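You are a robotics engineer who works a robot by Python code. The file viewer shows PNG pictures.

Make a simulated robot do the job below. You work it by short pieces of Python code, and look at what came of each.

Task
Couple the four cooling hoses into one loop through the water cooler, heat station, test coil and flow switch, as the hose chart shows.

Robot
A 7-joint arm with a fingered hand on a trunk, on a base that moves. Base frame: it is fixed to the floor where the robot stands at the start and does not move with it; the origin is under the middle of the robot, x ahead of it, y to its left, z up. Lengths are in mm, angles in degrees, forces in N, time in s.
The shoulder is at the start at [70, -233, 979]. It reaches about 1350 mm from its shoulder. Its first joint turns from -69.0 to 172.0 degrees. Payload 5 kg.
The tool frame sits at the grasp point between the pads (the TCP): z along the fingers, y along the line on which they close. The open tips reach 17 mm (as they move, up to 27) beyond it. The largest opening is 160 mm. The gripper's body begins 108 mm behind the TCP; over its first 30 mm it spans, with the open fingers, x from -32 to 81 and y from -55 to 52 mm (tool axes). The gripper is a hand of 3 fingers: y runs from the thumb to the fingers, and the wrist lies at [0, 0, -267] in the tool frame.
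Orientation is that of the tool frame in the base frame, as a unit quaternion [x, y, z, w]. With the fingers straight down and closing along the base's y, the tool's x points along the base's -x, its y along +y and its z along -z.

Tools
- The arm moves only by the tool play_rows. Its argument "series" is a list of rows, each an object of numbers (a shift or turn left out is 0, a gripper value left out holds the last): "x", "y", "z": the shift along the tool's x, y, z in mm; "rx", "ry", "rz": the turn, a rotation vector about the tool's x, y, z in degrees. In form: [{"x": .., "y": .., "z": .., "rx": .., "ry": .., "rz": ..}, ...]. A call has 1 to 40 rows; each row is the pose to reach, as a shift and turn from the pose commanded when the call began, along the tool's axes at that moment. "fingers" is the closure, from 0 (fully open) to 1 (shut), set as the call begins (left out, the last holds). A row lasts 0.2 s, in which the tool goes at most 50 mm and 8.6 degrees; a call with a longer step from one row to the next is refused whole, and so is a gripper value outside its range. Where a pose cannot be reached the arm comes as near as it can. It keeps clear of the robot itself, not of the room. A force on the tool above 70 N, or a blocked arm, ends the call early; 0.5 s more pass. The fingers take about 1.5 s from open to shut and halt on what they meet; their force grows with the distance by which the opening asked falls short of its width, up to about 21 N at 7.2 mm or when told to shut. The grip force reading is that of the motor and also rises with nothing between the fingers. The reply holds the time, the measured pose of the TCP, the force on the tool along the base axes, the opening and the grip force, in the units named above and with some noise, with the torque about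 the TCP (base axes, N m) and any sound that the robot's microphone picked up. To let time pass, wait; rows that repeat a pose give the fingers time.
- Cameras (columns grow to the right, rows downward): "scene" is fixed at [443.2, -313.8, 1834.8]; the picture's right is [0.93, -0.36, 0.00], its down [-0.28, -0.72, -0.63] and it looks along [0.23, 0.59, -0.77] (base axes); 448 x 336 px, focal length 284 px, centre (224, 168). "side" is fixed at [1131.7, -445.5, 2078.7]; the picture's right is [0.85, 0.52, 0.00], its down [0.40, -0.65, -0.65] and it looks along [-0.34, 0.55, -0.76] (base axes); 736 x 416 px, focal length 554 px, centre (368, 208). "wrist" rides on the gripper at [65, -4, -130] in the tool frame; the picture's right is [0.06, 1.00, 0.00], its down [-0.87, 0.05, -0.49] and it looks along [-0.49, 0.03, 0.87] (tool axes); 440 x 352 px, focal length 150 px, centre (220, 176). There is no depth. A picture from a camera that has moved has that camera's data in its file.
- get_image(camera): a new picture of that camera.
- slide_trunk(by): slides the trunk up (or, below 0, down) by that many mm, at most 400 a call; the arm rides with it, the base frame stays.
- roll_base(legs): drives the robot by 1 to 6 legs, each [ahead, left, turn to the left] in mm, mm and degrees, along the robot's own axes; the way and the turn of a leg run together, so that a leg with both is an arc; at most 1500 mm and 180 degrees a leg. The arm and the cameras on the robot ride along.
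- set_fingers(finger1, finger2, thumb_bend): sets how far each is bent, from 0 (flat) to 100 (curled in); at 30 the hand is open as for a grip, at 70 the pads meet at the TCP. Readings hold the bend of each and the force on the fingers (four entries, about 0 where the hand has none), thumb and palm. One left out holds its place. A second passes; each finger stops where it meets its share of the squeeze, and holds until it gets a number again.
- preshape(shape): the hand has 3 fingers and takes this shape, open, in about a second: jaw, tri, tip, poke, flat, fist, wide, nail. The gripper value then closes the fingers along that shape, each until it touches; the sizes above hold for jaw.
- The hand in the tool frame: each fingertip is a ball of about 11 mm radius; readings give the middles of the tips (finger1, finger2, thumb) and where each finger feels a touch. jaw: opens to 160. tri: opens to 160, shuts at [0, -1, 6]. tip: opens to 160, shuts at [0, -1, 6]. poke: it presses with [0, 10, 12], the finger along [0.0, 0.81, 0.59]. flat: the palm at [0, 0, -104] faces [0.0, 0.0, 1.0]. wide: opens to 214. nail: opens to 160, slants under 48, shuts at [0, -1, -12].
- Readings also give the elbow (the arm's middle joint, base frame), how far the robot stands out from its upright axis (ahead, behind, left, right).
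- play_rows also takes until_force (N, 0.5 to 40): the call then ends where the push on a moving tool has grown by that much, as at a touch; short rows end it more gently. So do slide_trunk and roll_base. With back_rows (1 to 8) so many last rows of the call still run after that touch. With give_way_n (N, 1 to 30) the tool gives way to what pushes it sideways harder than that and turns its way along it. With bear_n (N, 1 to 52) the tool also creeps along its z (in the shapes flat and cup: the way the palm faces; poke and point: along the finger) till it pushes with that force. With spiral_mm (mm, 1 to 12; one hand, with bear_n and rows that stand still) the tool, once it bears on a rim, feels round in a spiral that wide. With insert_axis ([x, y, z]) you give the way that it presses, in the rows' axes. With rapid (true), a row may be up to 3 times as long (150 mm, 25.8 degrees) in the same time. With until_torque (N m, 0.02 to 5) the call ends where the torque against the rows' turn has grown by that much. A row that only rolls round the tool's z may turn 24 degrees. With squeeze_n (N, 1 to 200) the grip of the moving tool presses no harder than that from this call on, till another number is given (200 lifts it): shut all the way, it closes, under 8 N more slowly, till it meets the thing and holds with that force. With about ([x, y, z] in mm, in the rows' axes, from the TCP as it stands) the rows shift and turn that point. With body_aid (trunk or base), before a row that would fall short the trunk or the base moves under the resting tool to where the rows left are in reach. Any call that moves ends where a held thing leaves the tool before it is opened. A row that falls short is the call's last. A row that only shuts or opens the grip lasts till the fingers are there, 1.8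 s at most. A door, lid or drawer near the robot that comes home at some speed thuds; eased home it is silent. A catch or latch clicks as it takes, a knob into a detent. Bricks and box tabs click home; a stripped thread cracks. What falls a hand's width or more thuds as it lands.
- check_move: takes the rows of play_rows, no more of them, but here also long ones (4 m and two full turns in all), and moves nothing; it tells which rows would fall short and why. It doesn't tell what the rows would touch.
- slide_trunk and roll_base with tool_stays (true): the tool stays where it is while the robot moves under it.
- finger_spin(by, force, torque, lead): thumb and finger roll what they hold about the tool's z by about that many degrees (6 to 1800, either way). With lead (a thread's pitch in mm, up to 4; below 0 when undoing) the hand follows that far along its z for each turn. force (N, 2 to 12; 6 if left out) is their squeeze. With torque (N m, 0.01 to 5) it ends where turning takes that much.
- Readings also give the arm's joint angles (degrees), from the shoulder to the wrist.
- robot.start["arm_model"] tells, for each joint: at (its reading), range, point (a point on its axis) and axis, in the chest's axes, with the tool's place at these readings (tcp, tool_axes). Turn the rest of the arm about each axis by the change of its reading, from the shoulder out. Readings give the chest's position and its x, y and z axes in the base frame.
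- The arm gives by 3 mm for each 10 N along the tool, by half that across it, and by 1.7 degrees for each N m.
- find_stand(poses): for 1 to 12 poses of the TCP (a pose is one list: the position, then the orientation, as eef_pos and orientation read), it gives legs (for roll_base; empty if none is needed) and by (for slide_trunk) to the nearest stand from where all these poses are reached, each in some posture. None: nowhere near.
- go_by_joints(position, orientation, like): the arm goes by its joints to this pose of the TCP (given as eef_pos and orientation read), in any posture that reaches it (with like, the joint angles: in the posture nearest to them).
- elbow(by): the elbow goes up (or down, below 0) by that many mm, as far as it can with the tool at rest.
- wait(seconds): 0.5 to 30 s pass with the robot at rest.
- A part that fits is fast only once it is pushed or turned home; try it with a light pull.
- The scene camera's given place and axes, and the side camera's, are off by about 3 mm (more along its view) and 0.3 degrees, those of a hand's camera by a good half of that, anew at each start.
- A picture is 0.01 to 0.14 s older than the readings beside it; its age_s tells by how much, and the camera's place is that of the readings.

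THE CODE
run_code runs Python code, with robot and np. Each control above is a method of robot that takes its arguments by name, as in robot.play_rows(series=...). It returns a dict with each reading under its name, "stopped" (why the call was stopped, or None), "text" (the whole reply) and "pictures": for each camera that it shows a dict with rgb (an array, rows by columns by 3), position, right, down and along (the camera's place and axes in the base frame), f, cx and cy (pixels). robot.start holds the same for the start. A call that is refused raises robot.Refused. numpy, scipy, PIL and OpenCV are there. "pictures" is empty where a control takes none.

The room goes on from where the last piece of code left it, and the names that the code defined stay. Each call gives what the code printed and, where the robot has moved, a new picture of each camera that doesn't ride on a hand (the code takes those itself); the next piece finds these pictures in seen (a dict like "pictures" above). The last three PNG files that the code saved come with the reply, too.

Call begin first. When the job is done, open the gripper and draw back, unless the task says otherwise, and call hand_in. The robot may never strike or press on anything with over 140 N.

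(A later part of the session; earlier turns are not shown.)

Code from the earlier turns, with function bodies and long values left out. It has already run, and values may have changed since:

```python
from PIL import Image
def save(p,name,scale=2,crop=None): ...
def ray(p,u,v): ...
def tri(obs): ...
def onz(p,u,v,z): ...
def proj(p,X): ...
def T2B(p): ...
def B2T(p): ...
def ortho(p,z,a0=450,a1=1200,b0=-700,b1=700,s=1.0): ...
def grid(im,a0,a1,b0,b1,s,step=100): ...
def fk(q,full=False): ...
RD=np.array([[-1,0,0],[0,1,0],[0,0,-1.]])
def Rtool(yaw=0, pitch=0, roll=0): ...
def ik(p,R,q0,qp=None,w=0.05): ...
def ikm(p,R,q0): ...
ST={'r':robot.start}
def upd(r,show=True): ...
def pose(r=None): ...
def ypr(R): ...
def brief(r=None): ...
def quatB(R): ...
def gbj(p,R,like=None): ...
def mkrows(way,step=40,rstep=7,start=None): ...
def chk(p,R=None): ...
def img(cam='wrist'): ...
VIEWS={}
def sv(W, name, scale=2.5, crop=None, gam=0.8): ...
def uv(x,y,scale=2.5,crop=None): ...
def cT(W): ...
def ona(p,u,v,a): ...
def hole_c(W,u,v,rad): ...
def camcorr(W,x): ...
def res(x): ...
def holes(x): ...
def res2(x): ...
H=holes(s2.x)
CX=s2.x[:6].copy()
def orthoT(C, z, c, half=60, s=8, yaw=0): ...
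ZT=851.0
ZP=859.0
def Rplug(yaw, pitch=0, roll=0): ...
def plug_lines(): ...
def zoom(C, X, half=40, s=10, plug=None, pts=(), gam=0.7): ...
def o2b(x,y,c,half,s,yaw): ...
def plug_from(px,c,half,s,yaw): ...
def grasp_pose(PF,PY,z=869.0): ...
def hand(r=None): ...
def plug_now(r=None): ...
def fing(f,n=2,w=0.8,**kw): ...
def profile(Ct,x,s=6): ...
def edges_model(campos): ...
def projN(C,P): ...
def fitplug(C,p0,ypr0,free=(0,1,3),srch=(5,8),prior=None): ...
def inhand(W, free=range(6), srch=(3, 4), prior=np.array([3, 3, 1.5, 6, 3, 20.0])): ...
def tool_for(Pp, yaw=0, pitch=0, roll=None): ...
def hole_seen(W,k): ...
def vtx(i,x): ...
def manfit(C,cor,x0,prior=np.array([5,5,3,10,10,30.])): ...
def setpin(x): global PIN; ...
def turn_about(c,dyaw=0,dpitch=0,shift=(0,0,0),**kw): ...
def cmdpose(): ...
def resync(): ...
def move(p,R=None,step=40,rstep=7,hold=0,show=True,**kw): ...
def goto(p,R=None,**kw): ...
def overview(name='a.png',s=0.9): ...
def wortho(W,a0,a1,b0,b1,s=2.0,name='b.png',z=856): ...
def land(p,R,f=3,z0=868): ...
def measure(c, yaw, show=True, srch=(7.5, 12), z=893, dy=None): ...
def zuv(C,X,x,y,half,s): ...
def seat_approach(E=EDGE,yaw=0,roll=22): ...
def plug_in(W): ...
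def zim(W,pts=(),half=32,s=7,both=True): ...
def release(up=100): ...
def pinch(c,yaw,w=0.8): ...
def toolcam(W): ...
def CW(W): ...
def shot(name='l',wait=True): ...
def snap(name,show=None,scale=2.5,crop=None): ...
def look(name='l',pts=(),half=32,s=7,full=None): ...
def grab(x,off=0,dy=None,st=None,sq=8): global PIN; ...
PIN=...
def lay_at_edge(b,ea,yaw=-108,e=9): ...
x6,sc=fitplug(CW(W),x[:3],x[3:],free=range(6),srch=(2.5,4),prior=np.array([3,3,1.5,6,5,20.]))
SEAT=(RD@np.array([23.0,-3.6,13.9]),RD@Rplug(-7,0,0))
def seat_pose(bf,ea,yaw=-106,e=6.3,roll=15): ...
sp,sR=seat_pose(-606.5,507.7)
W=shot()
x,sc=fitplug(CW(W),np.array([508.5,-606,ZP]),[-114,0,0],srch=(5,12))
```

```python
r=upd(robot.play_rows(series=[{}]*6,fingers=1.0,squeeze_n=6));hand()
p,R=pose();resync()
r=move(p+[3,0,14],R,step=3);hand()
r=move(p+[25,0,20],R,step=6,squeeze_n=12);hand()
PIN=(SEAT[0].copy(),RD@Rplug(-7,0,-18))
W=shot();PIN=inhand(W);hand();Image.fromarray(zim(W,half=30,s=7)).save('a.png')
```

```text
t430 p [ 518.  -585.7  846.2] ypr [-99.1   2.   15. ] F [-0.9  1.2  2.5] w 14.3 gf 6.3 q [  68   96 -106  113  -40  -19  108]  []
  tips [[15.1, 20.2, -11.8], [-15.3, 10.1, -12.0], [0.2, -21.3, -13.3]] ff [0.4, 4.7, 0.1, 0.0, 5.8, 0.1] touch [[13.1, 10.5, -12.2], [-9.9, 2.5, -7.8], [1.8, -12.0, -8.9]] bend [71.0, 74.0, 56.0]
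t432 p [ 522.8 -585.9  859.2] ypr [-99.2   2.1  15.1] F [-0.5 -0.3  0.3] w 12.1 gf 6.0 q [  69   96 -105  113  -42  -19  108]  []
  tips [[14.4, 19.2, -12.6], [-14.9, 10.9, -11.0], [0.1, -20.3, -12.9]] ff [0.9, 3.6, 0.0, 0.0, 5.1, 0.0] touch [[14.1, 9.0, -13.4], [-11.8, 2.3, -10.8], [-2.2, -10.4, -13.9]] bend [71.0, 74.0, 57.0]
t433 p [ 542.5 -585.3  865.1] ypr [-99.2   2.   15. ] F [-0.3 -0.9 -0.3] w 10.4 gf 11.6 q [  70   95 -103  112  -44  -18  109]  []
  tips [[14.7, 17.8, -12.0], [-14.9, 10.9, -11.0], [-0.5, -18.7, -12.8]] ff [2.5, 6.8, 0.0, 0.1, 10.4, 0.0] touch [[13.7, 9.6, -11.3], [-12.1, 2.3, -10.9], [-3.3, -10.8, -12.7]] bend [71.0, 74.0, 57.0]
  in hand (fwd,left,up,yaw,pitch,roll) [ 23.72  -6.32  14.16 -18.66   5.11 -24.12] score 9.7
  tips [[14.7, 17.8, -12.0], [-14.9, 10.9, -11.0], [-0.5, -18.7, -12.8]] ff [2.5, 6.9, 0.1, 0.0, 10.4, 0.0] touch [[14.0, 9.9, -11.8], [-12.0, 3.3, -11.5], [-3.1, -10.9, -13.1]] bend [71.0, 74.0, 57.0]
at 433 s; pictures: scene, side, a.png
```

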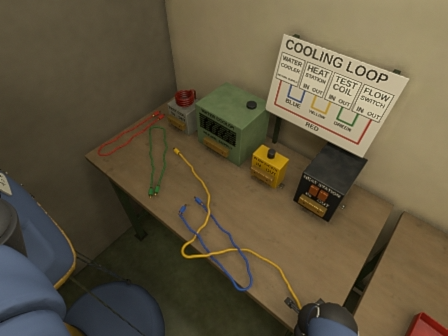

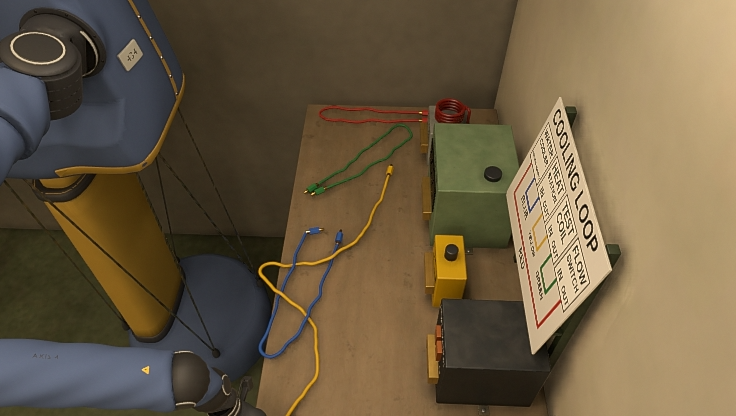

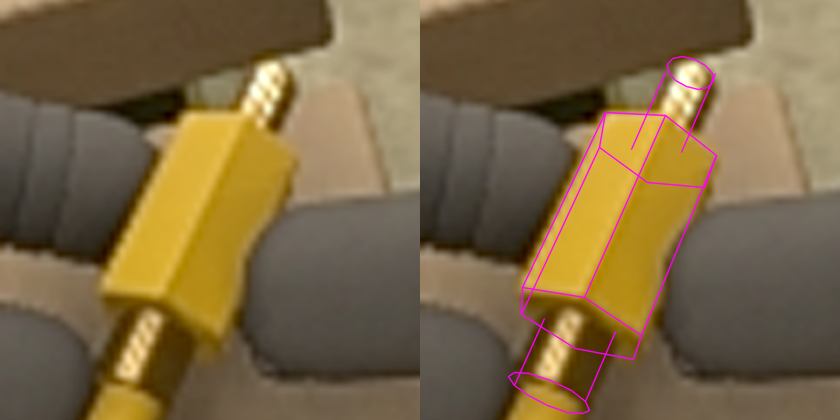

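```python
Ca=camcorr(VIEWS['h1'],CX);Cb=camcorr(VIEWS['sh_tip'],CX);cr=(110,40)
for a_,b_ in (((508,211),(247,208)),((510,310),(250,266)),((657,216),(344,212)),((645,315),(337,268))):
    print(tri([(Ca,*uv(*a_)),(Cb,*uv(*b_,2.5,cr))]))
print('heat top',tri([(camcorr(VIEWS['f1'],CX),*uv(975,136)),(Cb,*uv(178,150,2.5,cr))]))
PIN=(PIN[0],RD@Rplug(-18.7,4,-24))
r=move([680,-520,890],Rtool(-40,0,10),step=15,rstep=5)
tp,tR=tool_for(H['HOUT']+[-50,0,0],0,0,20);print(tp,ypr(tR))
r=goto(tp,tR,step=15,rstep=5);hand()
W=shot();PIN=inhand(W);Y=hole_seen(W,'HOUT');Image.fromarray(zim(W,[H['HOUT']],half=45,s=6)).save('a.png')
```

```text
(array([ 900.46, -356.18, 1007.24]), [0.4, 0.4])
(array([ 896.92, -357.57,  967.19]), [0.0, 0.0])
(array([ 899.32, -420.02, 1007.43]), [0.0, 0.0])
(array([ 899.06, -420.48,  967.58]), [0.3, 0.3])
heat top (array([ 917.85, -308.14, 1039.29]), [1.4, 1.4])
t436 p [ 679.1 -519.   889.7] ypr [-39.6  -0.4   9.8] F [-0.1 -0.3  0.1] w 10.4 gf 11.9 q [  78   80 -101   98  -60    0   56]  []
[ 811.84 -415.64  898.83] [19.92  2.9  20.18]
t440 p [ 809.8 -415.6  900.4] ypr [20.   2.9 20.1] F [-0.3  0.1 -0.9] w 10.3 gf 11.8 q [  83   60 -105   78  -67   21   -2]  []
  tips [[14.7, 17.8, -12.0], [-14.9, 10.9, -11.0], [-0.5, -18.7, -12.8]] ff [2.2, 6.9, 0.0, 0.1, 10.6, 0.0] touch [[14.7, 9.9, -12.5], [-11.9, 3.2, -11.3], [-2.1, -10.6, -13.1]] bend [71.0, 74.0, 57.0]
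  in hand (fwd,left,up,yaw,pitch,roll) [ 22.97  -6.56  14.63 -18.74   5.59 -28.9 ] score 8.7
  hole seen [ 887.27 -418.    911.3 ] off [0.   0.37 0.25]
at 440 s; pictures: scene, side, a.png
```

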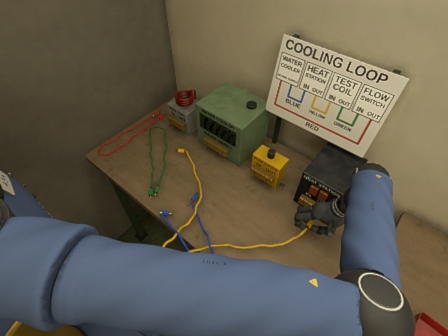

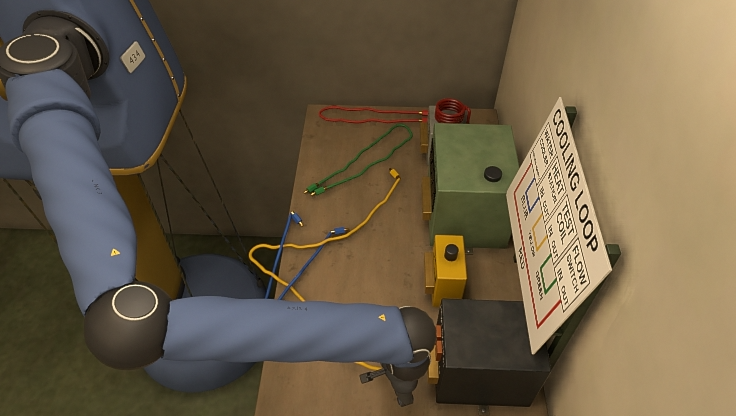

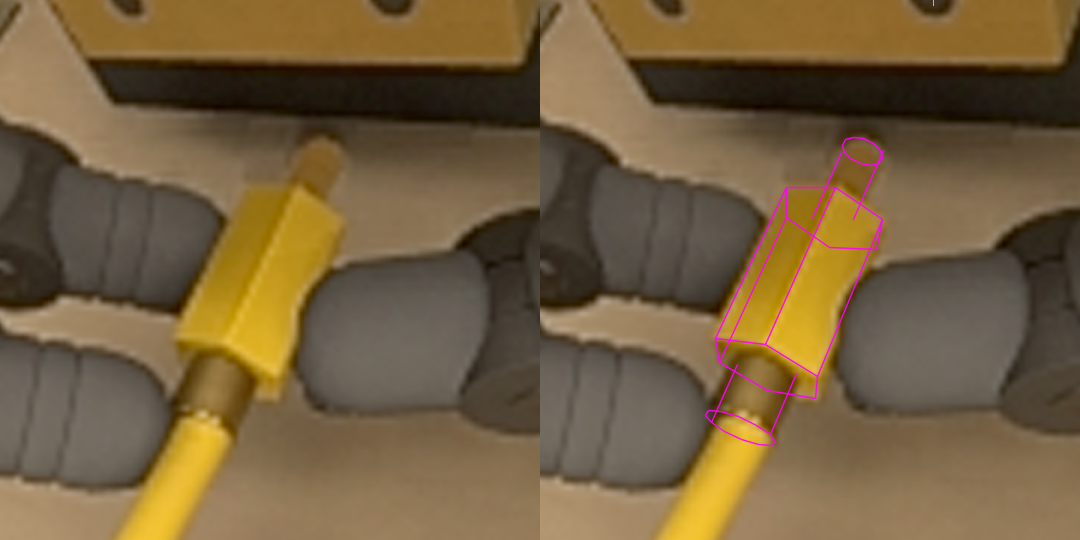

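```python
PIN=(RD@np.array([23.3,-6.45,14.4]),RD@Rplug(-18.7,4.5,-26))
tgt=H['HOUT']+[0,0.2,0.1]
tp,tR=tool_for(tgt+[-24,0,0],0,0,20);r=move(tp,tR,step=6,squeeze_n=200,fingers=1.0)
W=shot();Y=hole_seen(W,'HOUT');hand()
tp,tR=tool_for(tgt+[-17,0,0],0,0,20);r=move(tp,tR,step=2)
W=shot();pl=plug_in(W);print('tip',pl[0]+14*pl[1][:,0],W['raw']);A=zim(W,[H['HOUT']],30,7)
ax=(tR.T@[1,0,0]).tolist()
r=upd(robot.play_rows(series=[{}]*10,bear_n=4,insert_axis=ax,give_way_n=1.5));resync();hand();print(r['text'][-120:])
W=shot();brief();pl=plug_in(W);print('tip',pl[0]+14*pl[1][:,0])
Image.fromarray(np.vstack([A,zim(W,[H['HOUT']],30,7)])).save('a.png')
```

```text
t442 p [ 839.8 -415.3  900.2] ypr [20.   2.8 20.3] F [-0.7  1.3 -0.6] w 10.2 gf 21.2 q [  83   57 -105   73  -68   22   -3]  []
  hole seen [ 887.27 -418.66  911.03] off [ 0.   -0.29 -0.01]
  tips [[14.7, 17.8, -12.0], [-14.9, 10.9, -11.0], [-0.1, -17.7, -13.9]] ff [5.0, 11.3, 0.0, 0.0, 17.9, 0.0] touch [[14.5, 10.7, -12.6], [-13.3, 5.0, -10.9], [-3.4, -9.8, -14.3]] bend [71.0, 74.0, 58.0]
t443 p [ 844.8 -414.6  899.9] ypr [20.   2.9 20.1] F [-0.3  1.  -0.4] w 10.2 gf 20.5 q [  83   57 -105   72  -68   23   -4]  []
tip [ 883.86 -418.07  911.23] (array([ 844.4 , -415.21,  897.25]), array([ 844.83, -414.79,  900.  ]))
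t446 p [ 852.4 -415.6  898.3] ypr [19.8  2.6 20.2] F [-3.1 -0.  -3.3] w 9.5 gf 20.7 q [  83   56 -105   70  -68   23   -4]  []
  tips [[14.7, 17.8, -12.0], [-14.9, 10.9, -11.0], [-0.1, -17.7, -13.9]] ff [5.2, 10.2, 0.1, 0.0, 19.1, 0.0] touch [[14.5, 9.6, -13.2], [-13.8, 5.2, -11.8], [-3.8, -9.8, -13.1]] bend [72.0, 74.0, 58.0]
position: [1.6, 139.2, 1446.4]
chest axes: [[0.8808, 0.4734, -0.0044], [-0.4734, 0.8808, 0.0058], [0.0067, -0.003, 1.0]]
t446 p [ 852.4 -415.6  898.3] ypr [19.8  2.7 20.1] F [-1.7  0.2 -2.6] w 9.5 gf 20.8 q [  83   56 -105   70  -68   23   -4]  []
tip [ 891.31 -418.69  910.53]
at 446 s; pictures: scene, side, a.png
```

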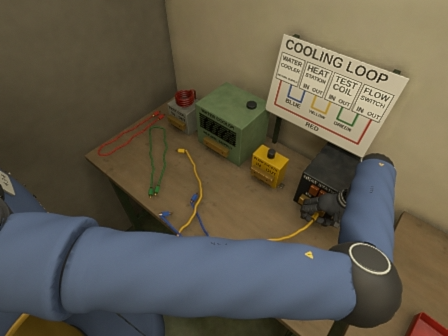

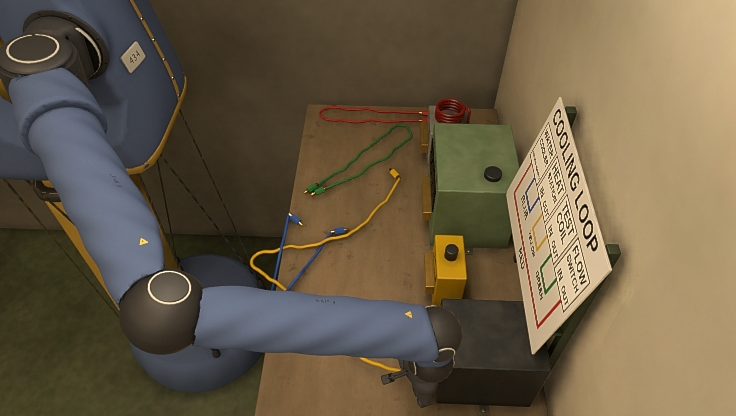

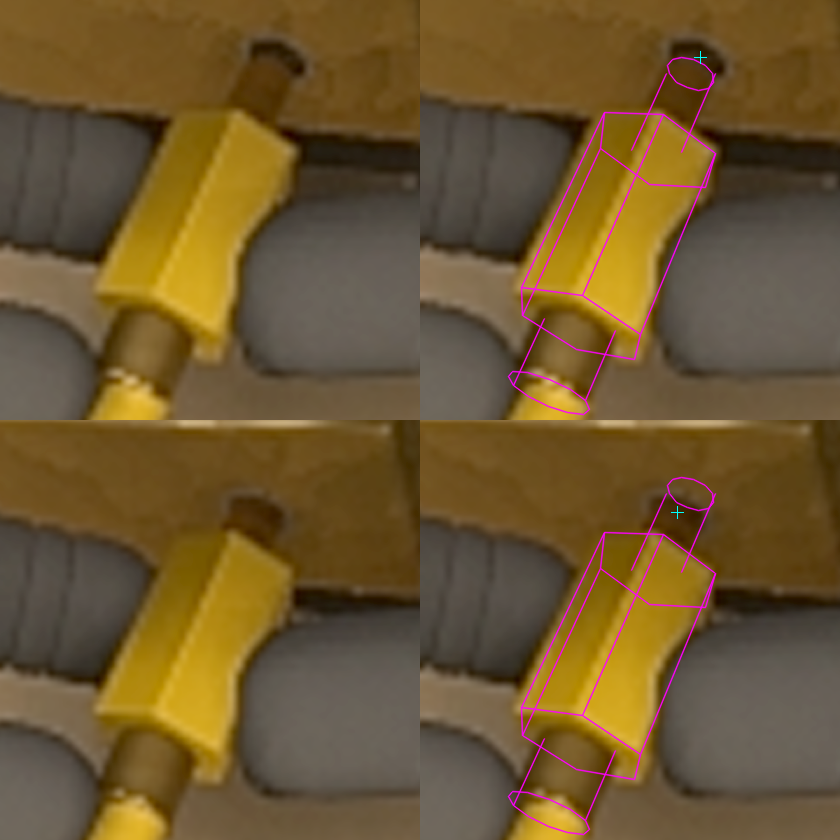

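```python
def bear(n,rows=10,gw=1.5,**kw):
    p,R=pose();ax=(R.T@[1,0,0]).tolist()
    r=upd(robot.play_rows(series=[{}]*rows,bear_n=n,insert_axis=ax,give_way_n=gw,**kw));resync();hand()
    extra=[l for l in r['text'].split('\n') if l.split(':')[0] not in r or 'sound' in l or 'hear' in l]
    pl=plug_now();print('  tip',pl[0]+14*pl[1][:,0],'mean',B2T(r['mean force']) if 'mean force' in r else '',extra);return r
r=bear(7)
r=bear(11)
W=shot();brief();Image.fromarray(zim(W,[H['HOUT']],30,7)).save('a.png')
```

```text
t449 p [ 855.1 -415.9  897.2] ypr [19.7  2.6 20.2] F [-4.  -0.5 -1.2] w 9.5 gf 20.5 q [  83   55 -105   69  -68   23   -5]  []
  tips [[14.7, 17.8, -12.0], [-14.9, 10.9, -11.0], [-0.1, -17.7, -13.9]] ff [5.2, 10.6, 0.1, 0.1, 19.7, 0.0] touch [[14.1, 10.0, -12.3], [-13.2, 3.7, -11.5], [-3.1, -9.1, -13.5]] bend [72.0, 74.0, 58.0]
  tip [ 894.22 -419.07  909.51] mean [-4.05  0.02 -1.82] []
t451 p [ 857.7 -414.7  898.2] ypr [20.   2.6 20.6] F [-10.1  -0.7  -2. ] w 9.4 gf 20.9 q [  83   55 -105   68  -69   24   -5]  []
  tips [[14.7, 17.8, -12.0], [-14.9, 10.9, -11.0], [-0.1, -17.7, -13.9]] ff [5.6, 10.9, 0.0, 0.0, 19.8, 0.0] touch [[13.8, 10.1, -11.9], [-12.8, 4.1, -12.1], [-3.1, -10.0, -13.2]] bend [72.0, 74.0, 58.0]
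  tip [ 896.87 -417.77  910.38] mean [-8.8  -0.29 -1.44] []
t451 p [ 857.7 -414.7  898.3] ypr [20.   2.6 20.6] F [-10.   -1.1  -0.8] w 9.4 gf 20.8 q [  83   55 -105   68  -69   24   -5]  []
at 451 s; pictures: scene, side, a.png
```

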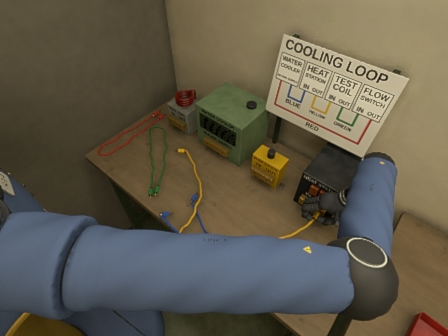

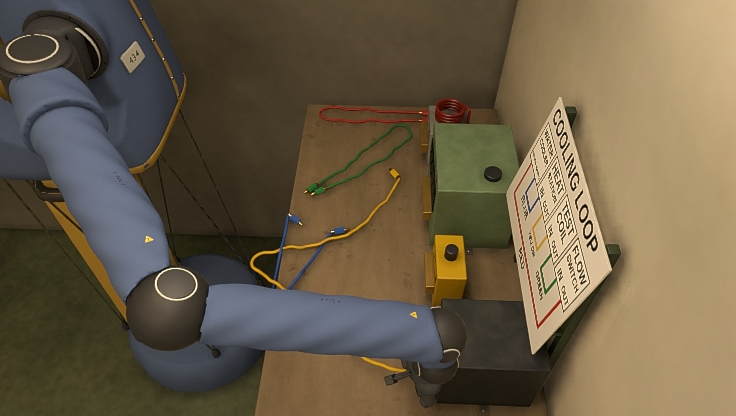

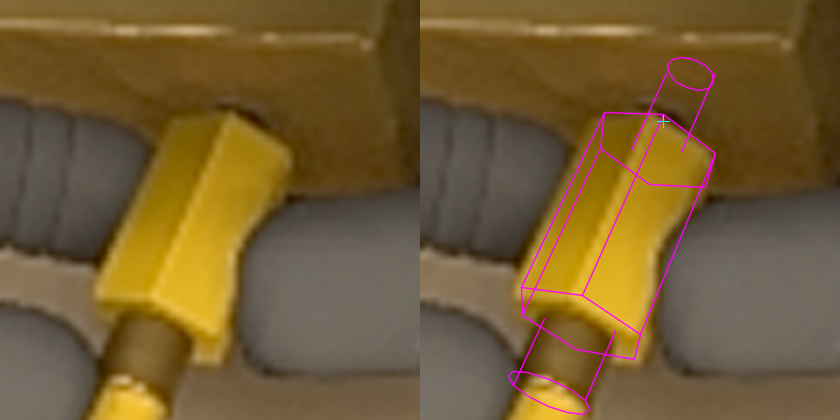

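```python
r=bear(16)
r=bear(20);print(r['text'])
W=shot();brief();Image.fromarray(zim(W,[H['HOUT']],30,7)).save('a.png')
```

```text
t454 p [ 859.4 -415.9  898. ] ypr [20.   2.6 20.6] F [-17.3  -0.9  -0.8] w 9.4 gf 20.9 q [  83   54 -105   68  -69   24   -6]  []
  tips [[14.7, 17.8, -12.0], [-14.9, 10.9, -11.0], [-0.1, -17.7, -13.9]] ff [6.5, 11.7, 0.0, 0.1, 19.8, 0.1] touch [[15.0, 10.0, -12.1], [-12.8, 3.8, -10.4], [-3.3, -10.1, -13.1]] bend [71.0, 74.0, 58.0]
  tip [ 898.61 -418.96  910.18] mean [-14.22  -0.69  -0.92] []
t456 p [ 864.8 -414.9  896.8] ypr [19.7  3.2 20.1] F [-17.3  -1.6   0. ] w 9.4 gf 20.8 q [  83   54 -104   68  -68   24   -5]  [('heard', 'snap')]
  tips [[14.7, 17.8, -12.0], [-15.1, 11.4, -11.2], [-0.1, -17.7, -13.9]] ff [7.4, 11.7, 0.0, 0.1, 20.7, 0.0] touch [[15.1, 10.0, -12.3], [-13.4, 4.2, -11.2], [-3.1, -10.3, -13.2]] bend [71.0, 74.0, 58.0]
  tip [ 903.8  -418.16  909.49] mean [-16.78   0.66  -0.42] ['heard: snap']
clock: 455.8
eef_pos: [957.5, 56.4, 896.8]
orientation: [-0.402, 0.899, 0.17, -0.047]
ft_force: [-14.3, -9.8, 0.0]
mean force: [-15.0, -7.56, -0.42]
moment: [0.07, -0.15, -0.21]
gripper_width: 9.4
gripper_force: 20.8
shape: nail
bend: [71.0, 74.0, 58.0]
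finger forces: [7.4, 11.7, 0.0, 0.1, 20.7, 0.0]
fingertips: [[14.7, 17.8, -12.0], [-15.1, 11.4, -11.2], [-0.1, -17.7, -13.9]]
touch: [[15.1, 10.0, -12.3], [-13.4, 4.2, -11.2], [-3.1, -10.3, -13.2]]
joint angles: [82.8, 54.4, -104.5, 67.8, -68.1, 23.5, -4.9]
elbow: [682.4, -242.6, 1391.8]
joints allow a turn about the tool's z of: [180.0, -180.0]
trunk travel left (down, up): [-837.0, 103.0]
robot x, y, heading: [-5.9, 145.0, 28.1]
stands out: [881.0, 280.0, 280.0, 763.0]
chest position: [0.3, 138.7, 1446.6]
chest axes: [[0.8808, 0.4735, -0.0028], [-0.4735, 0.8808, 0.0058], [0.0053, -0.0038, 1.0]]
heard: snap
t456 p [ 864.9 -414.9  896.8] ypr [19.6  3.1 20.1] F [-20.9   0.5   0.7] w 9.4 gf 21.2 q [  83   54 -105   68  -68   24   -5]  []
at 456 s; pictures: scene, side, a.png
```

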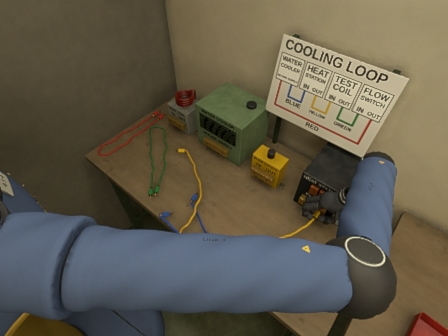

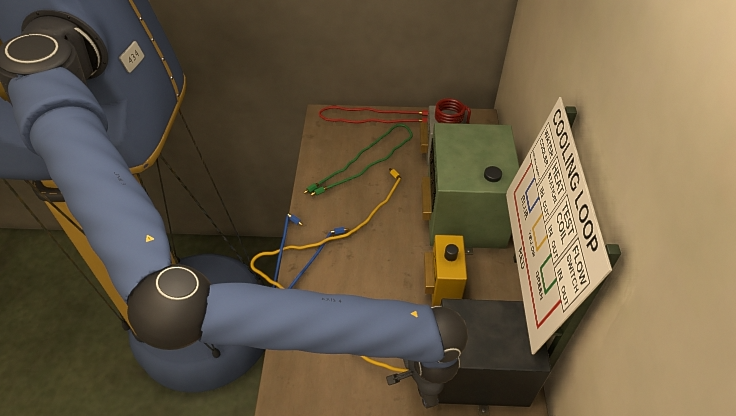

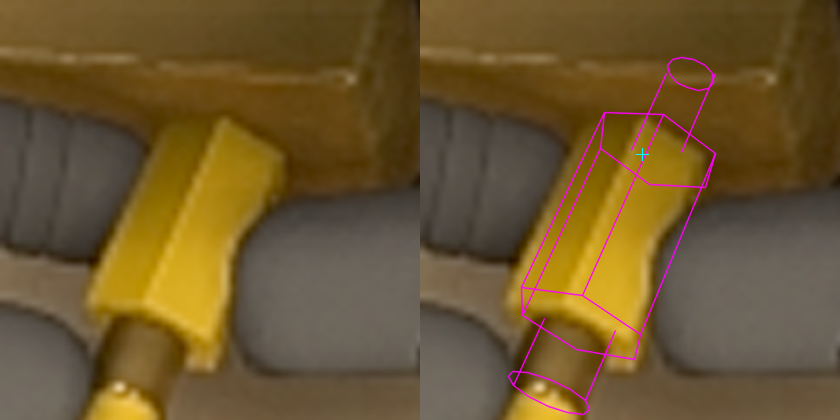

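```python
def rel(d,n=1,**kw):
    p,R=pose();dd=R.T@np.array(d,float)
    r=upd(robot.play_rows(series=[dict(x=dd[0]*i/n,y=dd[1]*i/n,z=dd[2]*i/n) for i in range(1,n+1)]+[dict(x=dd[0],y=dd[1],z=dd[2])]*2,**kw),False);resync();return r
def pulltest(target=4.5):
    for i in range(10):
        F=B2T(ST['r'].get('mean force',ST['r']['ft_force']))[0]
        if F>target: break
        r=rel([-np.clip((target+1.5-F)*0.16,0.6,3),0,0],2)
        r=upd(robot.wait(seconds=0.5),False)
        print('  pull',B2T(r['mean force']),'a',round(pose()[0][0],1),r.get('heard',''))
    return F>target
def letgo(w=0.865):
    rel([0.6,0,0]);fing(w,w=0.5);hand()
    p,R=pose();r=move(p+[-8,0,0]-R[:,2]*25,R,step=3,until_force=5)
    p,R=pose();r=move(p+[-40,0,15],R,step=12)
print(pulltest());letgo()
W=shot();sv(W,'a.png',4,(140,100,320,250))
```

```text
pull [-10.44  -0.88  -0.92] a 864.5 
  pull [-3.77 -0.71 -2.43] a 863.3 
  pull [-3.   -0.22 -0.73] a 863.3 
  pull [ 2.88 -0.07 -2.2 ] a 862.9 
  pull [ 6.15 -0.89 -2.26] a 863.4 
True
  tips [[14.9, 22.0, -12.3], [-14.9, 21.3, -12.5], [0.1, -23.0, -12.3]] ff [0.0, 0.0, 0.0, 0.1, 0.0, 0.1] touch None bend [70.0, 70.0, 55.0]
t469 p [ 854.7 -424.2  923. ] ypr [19.9  3.1 20.1] F [0.1 0.2 0.7] w 22.3 gf 0.0 q [  84   56 -104   70  -70   23   -5]  []
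t470 p [ 813.4 -423.1  936.3] ypr [20.2  3.3 20.1] F [ 0.4 -0.5 -0.6] w 22.3 gf 0.1 q [  85   61 -102   78  -71   21   -2]  []
at 471 s; pictures: scene, side, a.png
```

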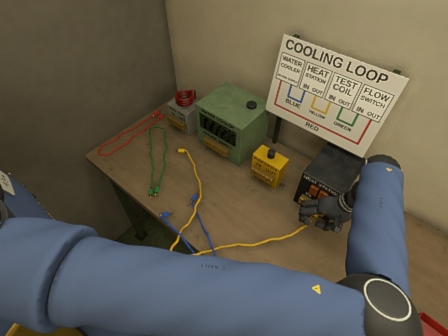

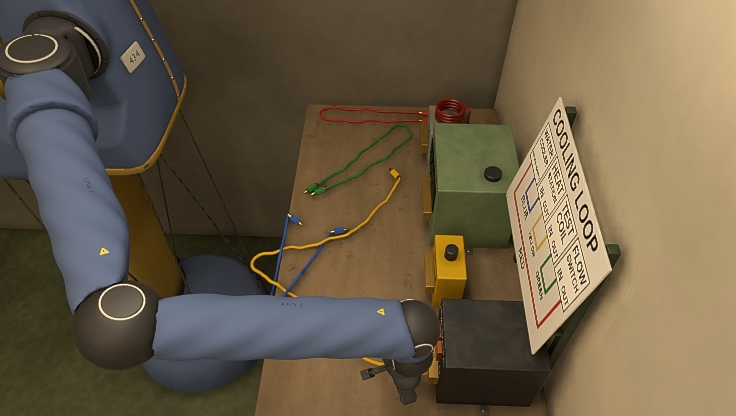

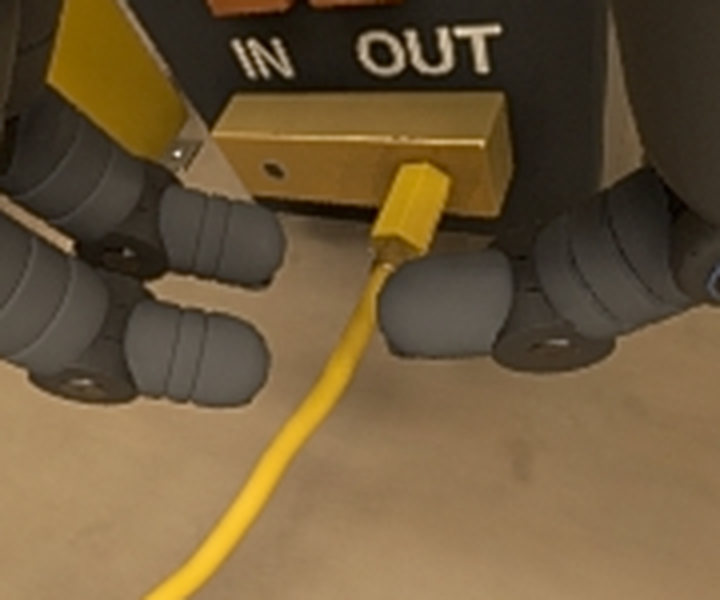

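```python
r=move([720,-350,1020],Rtool(10,0,0))
r=move([600,-60,1080],Rtool(0,-5,0))
r=fing(0.0)
W=shot('o');wortho(W,380,940,-480,400,1.25);sv(W,'c.png',1.6)
r=fing(0.8)
```

```text
t473 p [ 719.6 -349.3 1021.6] ypr [10.3 -0.   0.3] F [ 0.2  0.3 -0.2] w 22.0 gf 0.0 q [  92   65 -105  109  -77   -3   32]  []
t475 p [ 602.2  -60.3 1078.1] ypr [-0.  -5.3 -0. ] F [ 0.5 -1.   0.3] w 21.7 gf 0.2 q [ 105   41 -115  130  -72    4   86]  []
at 483 s; pictures: scene, side, b.png, c.png
```

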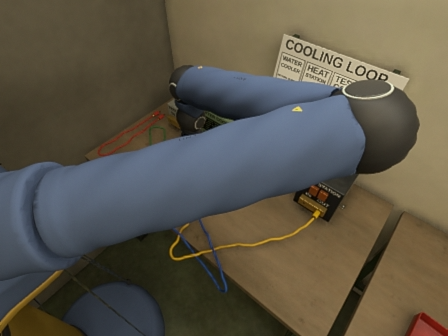

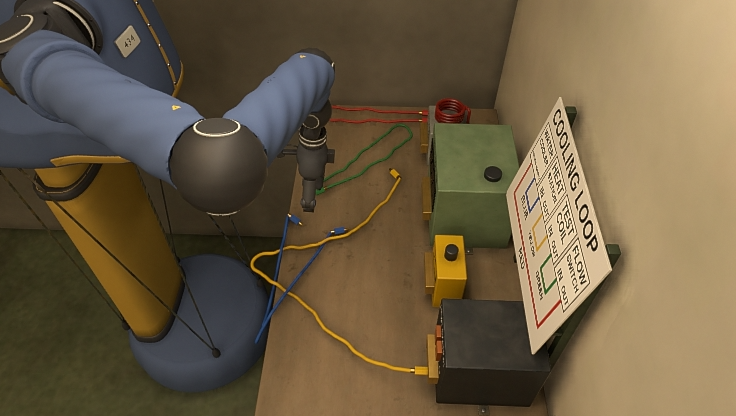

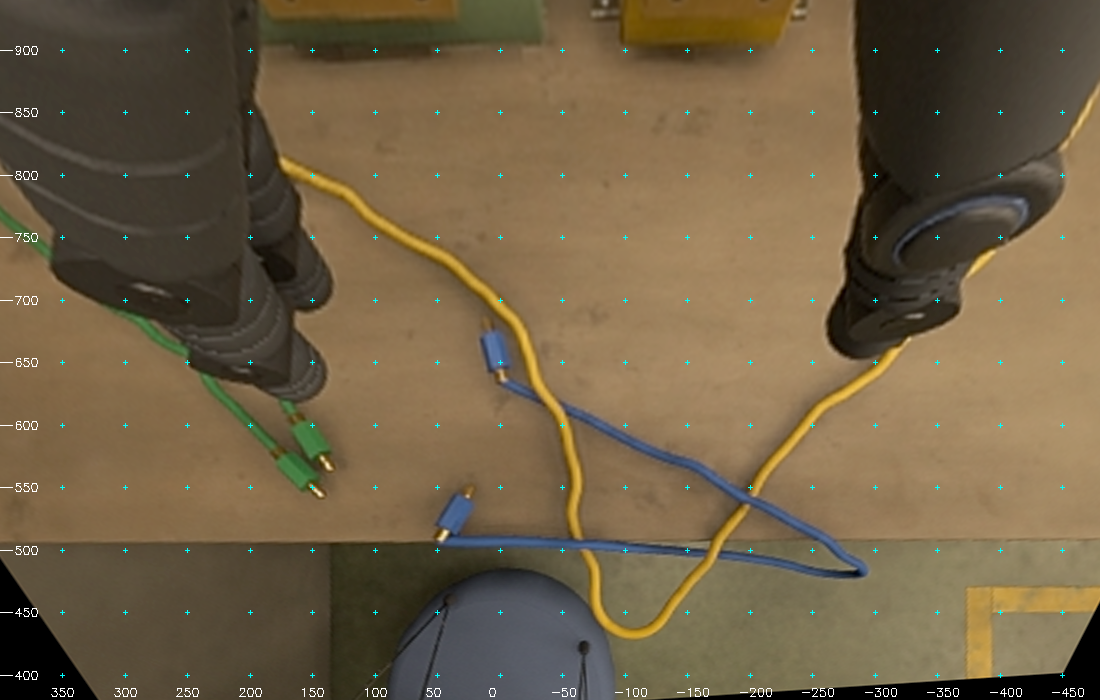

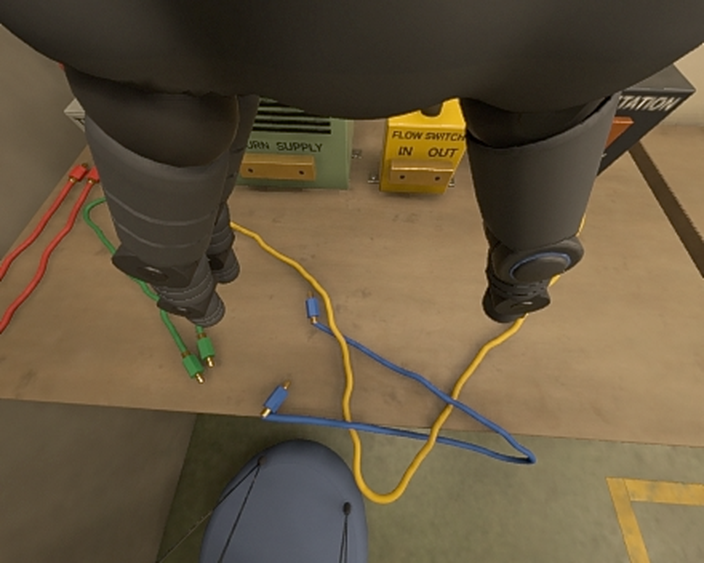

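```python
r=move([590,140,950],Rtool(35,0))
r=goto([600,160,905],Rtool(40,0));W=shot()
G2,sc=fitplug(CW(W),np.array([577,141,ZP]),[-147,0,0],srch=(8,12));print(G2,sc)
G1,sc=fitplug(CW(W),np.array([554,152,ZP]),[-140,0,0],srch=(8,12));print(G1,sc)
A=zoom(CW(W),G2[:3],50,4,(G2[:3],Rplug(*G2[3:])))
r=move([560,60,930],Rtool(0,0),show=False)
x=measure((530,35),-30)
Image.fromarray(np.vstack([A,np.asarray(Image.open('b.png'))])).save('b.png')
```

```text
t484 p [588.6 139.1 949.7] ypr [35.  -0.3  0. ] F [ 0.6 -0.3 -0.2] w 32.1 gf 0.0 q [  93   16 -117  121  -66  -11   67]  []
t485 p [600.9 159.4 905.4] ypr [40.  -0.2  0.1] F [-0.1 -0.3 -0.2] w 32.1 gf 0.1 q [  90   13 -119  117  -64  -12   60]  []
[ 574.91  143.68  859.   -147.26    0.      0.  ] 6.000739769201327
[ 552.37  152.04  859.   -135.66    0.      0.  ] 7.850779309583367
t489 p [549.3  23.1 891.5] ypr [-22.    0.    0.1] F [-0.7  0.  -0.4] w 32.1 gf 0.0 q [  89   29 -120  129  -66  -20  117]  []
plug [544.77  28.71 859.   -29.13   0.     0.  ] score 5.5
at 490 s; pictures: scene, side, b.png
```

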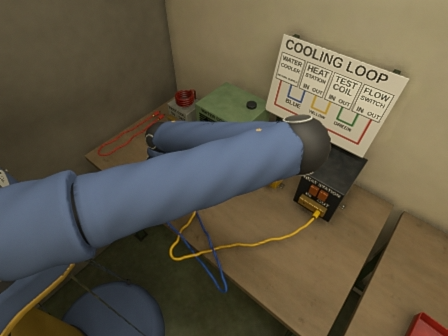

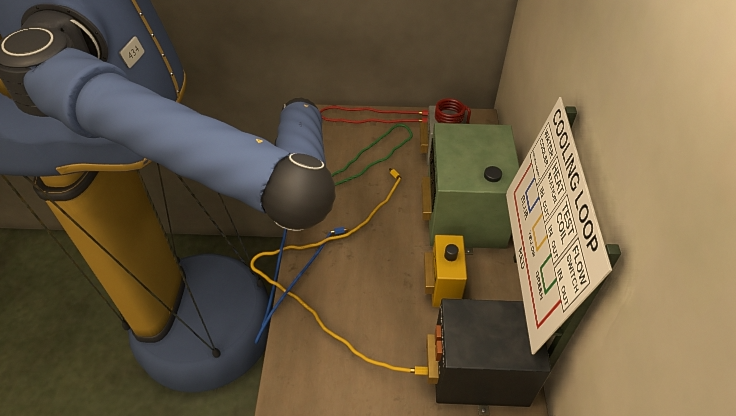

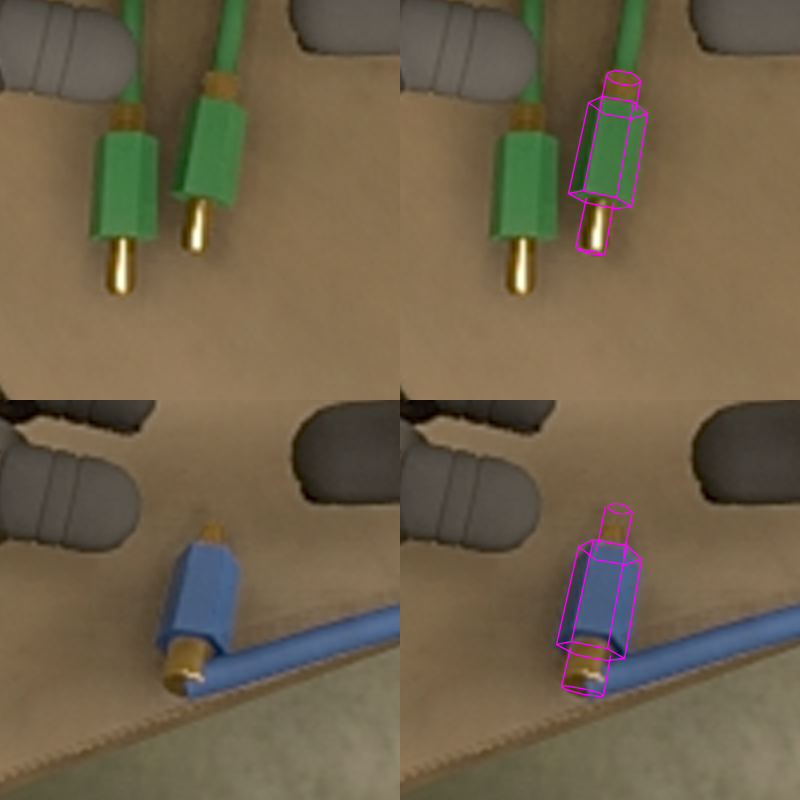

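```python
W=VIEWS['m'];best=None
for pt in (-8,-15,-22):
    z0=ZP+0.2*abs(pt)*0.15
    xx,sc=fitplug(CW(W),np.array([544,29,z0]),[-29,pt,0],free=(0,1,3,4,5),srch=(2.5,4),prior=np.array([5,5,2,10,10,20.]));print(xx,sc)
    if best is None or sc>best[1]: best=(xx,sc)
x=best[0]
Image.fromarray(zoom(CW(W),x[:3]-Rplug(*x[3:])[:,0]*14,30,6,(x[:3],Rplug(*x[3:])))).save('b.png')
ok=grab(x,st=17,dy=3,off=-1.5)
```

```text
[542.85  29.14 859.24 -30.25 -12.61  -1.2 ] 5.895137398956694
[542.31  29.74 859.45 -28.02 -19.17  -0.85] 6.253944573206428
[542.13  29.82 859.66 -27.93 -19.84  -0.96] 6.251236905726085
t491 p [527.5  39.6 872.9] ypr [-25.    0.1   0.7] F [-0.2 -0.1 -0.4] w 32.1 gf 0.1 q [  86   27 -120  129  -66  -23  122]  []
t494 p [528.4  37.9 853.2] ypr [-24.9   0.    0.6] F [-0.6 -0.4  1.2] w 32.0 gf 0.0 q [  84   27 -121  128  -65  -24  121] STOP:stopped in row 16: the force on the tool changed by as much as was asked; the commanded pose now lies on the row's line, as far along as the tool got []
  tips [[14.8, 26.1, -12.3], [-15.6, 25.8, -12.1], [-0.1, -27.7, -12.1]] ff [0.1, 0.1, 0.0, 0.1, 0.1, 0.0] touch None bend [67.0, 67.0, 52.0]
landed high
at 495 s; pictures: scene, side, b.png
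```

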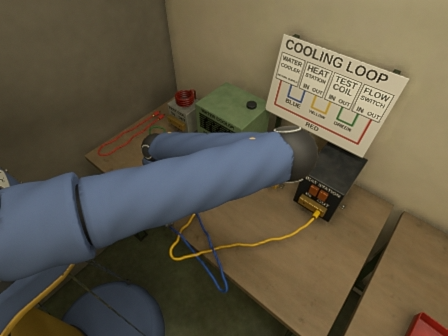

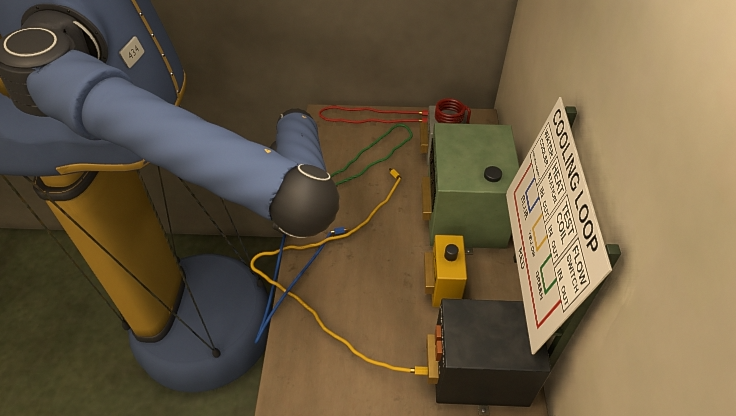

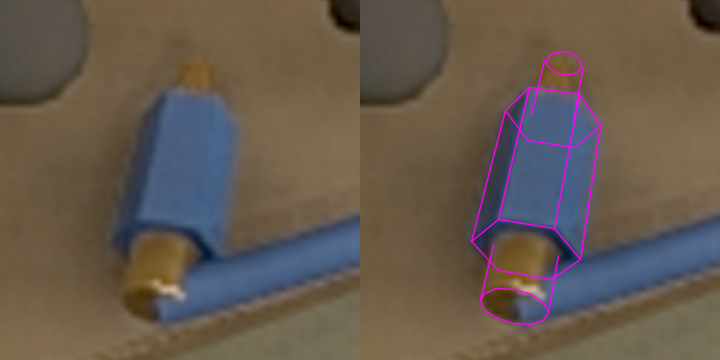

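```python
W=shot();brief();hand()
xx,sc=fitplug(CW(W),x[:3],[x[3],-10,0],free=(0,1,3,4,5),srch=(5,12),prior=np.array([5,5,2,10,10,20.]));print(xx,sc)
Image.fromarray(zoom(CW(W),xx[:3]-Rplug(*xx[3:])[:,0]*14,50,5,(xx[:3],Rplug(*xx[3:])))).save('a.png')
```

```text
t495 p [528.4  37.9 853.3] ypr [-25.    0.1   0.6] F [-1.2  0.8  1.8] w 31.9 gf 0.1 q [  84   27 -121  128  -65  -24  121]  []
  tips [[14.8, 26.1, -12.3], [-15.6, 25.8, -12.1], [-0.1, -27.7, -12.1]] ff [0.0, 0.0, 0.0, 0.0, 0.1, 0.0] touch None bend [67.0, 67.0, 53.0]
[538.23  30.96 859.45 -25.34  -9.17  -1.84] 5.344633515542108
at 495 s; pictures: scene, side, a.png
```

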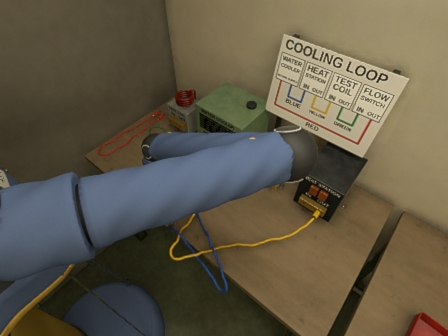

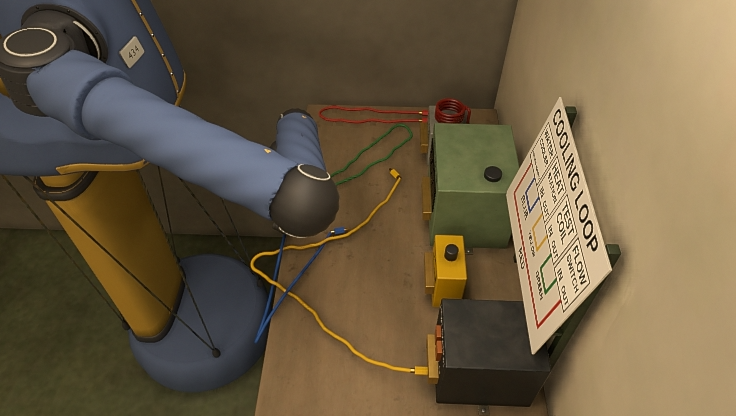

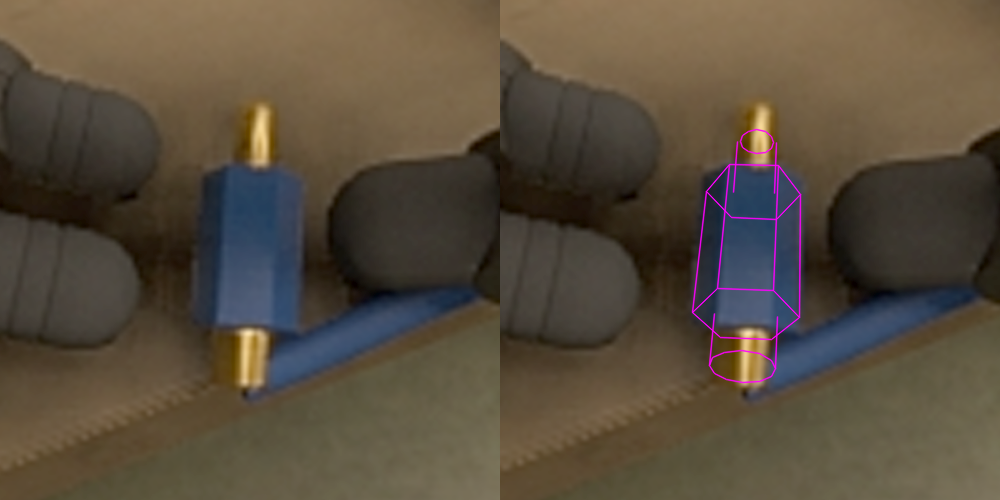

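```python
fing(0.87,w=0.5)
p,R=pose();r=move(p+[0,0,-8],R,step=1,until_force=4);hand()
W=shot();brief()
xx,sc=fitplug(CW(W),np.array([536,32,864.]),[-25,12,0],free=range(6),srch=(5,8),prior=np.array([5,5,3,10,10,20.]));print(xx,sc,'in tool',RD@W['pose'][1].T@(xx[:3]-W['pose'][0]))
Image.fromarray(zoom(CW(W),xx[:3]-Rplug(*xx[3:])[:,0]*14,45,5,(xx[:3],Rplug(*xx[3:])))).save('a.png')
```

```text
t498 p [527.3  38.4 851.4] ypr [-24.9  -0.1   0.5] F [-0.4  0.5  3.1] w 20.1 gf 0.1 q [  84   27 -121  127  -65  -25  121] STOP:stopped in row 4: the force on the tool changed by as much as was asked; the commanded pose now lies on the row's line, as far along as the tool got []
  tips [[14.1, 20.4, -10.6], [-15.1, 21.4, -12.3], [-0.5, -23.1, -13.2]] ff [0.0, 0.1, 0.1, 0.0, 0.1, 0.0] touch None bend [70.0, 70.0, 55.0]
t499 p [527.3  38.4 851.4] ypr [-25.   -0.1   0.6] F [0.2 0.8 2.4] w 20.1 gf 0.0 q [  84   27 -121  127  -65  -25  121]  []
[536.34  33.61 867.31 -31.98   7.01   0.17] 7.034748795581371 in tool [10.35 -0.78 15.76]
at 499 s; pictures: scene, side, a.png
```

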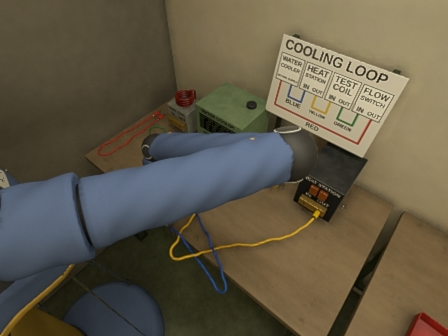

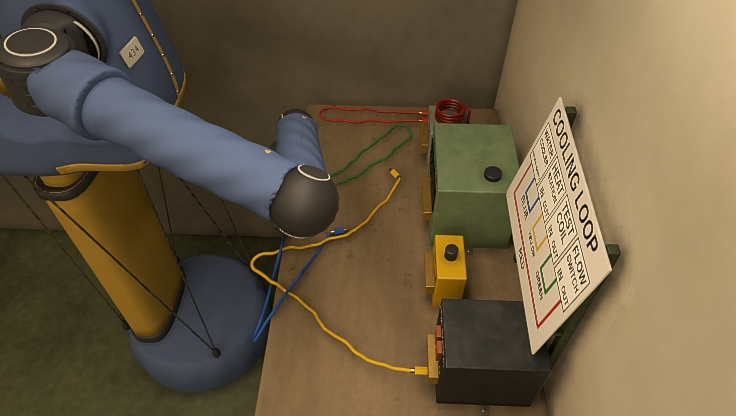

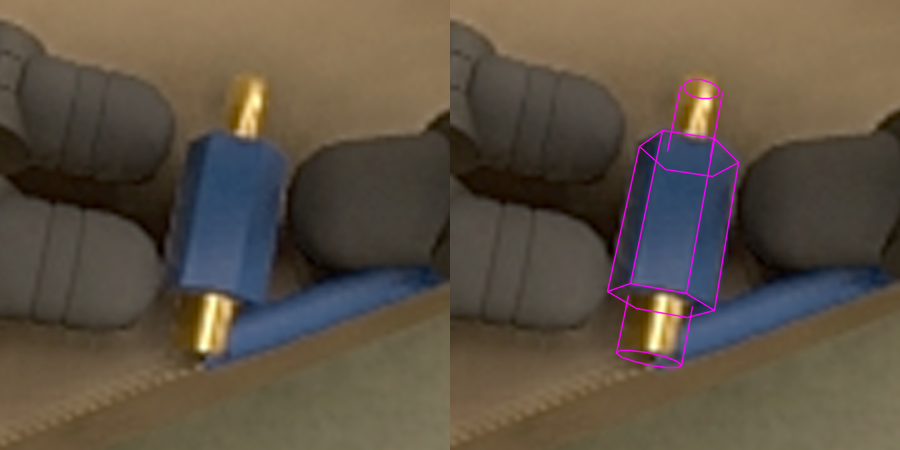

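```python
r=upd(robot.play_rows(series=[{}]*6,fingers=1.0,squeeze_n=7));hand()
p,R=pose();resync()
r=move(p+[4,0,14],R,step=3);hand()
if not r['stopped']:
    r=move([590,60,880],Rtool(0,0),step=8,rstep=4);hand()
    PIN=(RD@np.array([11,-1,15.]),RD@Rplug(-3,10,0))
    W=shot();PIN=inhand(W,srch=(4,8),prior=np.array([4,4,3,10,8,20.]));Image.fromarray(zim(W,half=40,s=5)).save('a.png')
```

```text
t500 p [527.4  38.3 851.1] ypr [-24.9  -0.1   0.6] F [0.8 0.7 1.1] w 13.5 gf 6.9 q [  84   27 -121  128  -65  -25  120]  []
  tips [[15.1, 18.2, -10.5], [-15.0, 15.5, -12.2], [0.2, -19.1, -13.3]] ff [3.7, 2.3, 0.0, 0.0, 5.8, 0.1] touch [[15.0, 10.0, -7.4], [-11.6, 8.1, -13.6], [-1.7, -10.6, -11.8]] bend [71.0, 72.0, 57.0]
t502 p [531.8  37.5 865.9] ypr [-24.9   0.    0.7] F [ 0.4 -0.2 -0.1] w 13.3 gf 6.4 q [  85   27 -120  128  -66  -24  121]  []
  tips [[14.7, 17.1, -12.2], [-15.0, 15.5, -12.2], [0.2, -19.1, -13.3]] ff [2.9, 2.6, 0.0, 0.0, 5.8, 0.0] touch [[15.3, 9.6, -8.0], [-10.9, 8.1, -14.0], [-1.2, -9.0, -11.9]] bend [72.0, 72.0, 57.0]
t504 p [590.7  59.7 878.3] ypr [-0.3  0.1 -0.3] F [ 0.4 -1.2 -0.6] w 10.9 gf 4.6 q [  88   24 -119  122  -65  -17   94]  []
  tips [[15.0, 15.6, -12.2], [-15.2, 15.6, -10.9], [0.2, -18.7, -13.4]] ff [1.3, 1.9, 0.0, 0.0, 3.0, 0.0] touch [[12.9, 7.0, -6.0], [-10.6, 8.0, -13.2], [0.2, -8.5, -10.3]] bend [73.0, 73.0, 58.0]
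  in hand (fwd,left,up,yaw,pitch,roll) [ 9.08  3.74 13.57 12.44 25.51 -3.76] score 9.1
at 505 s; pictures: scene, side, a.png
```

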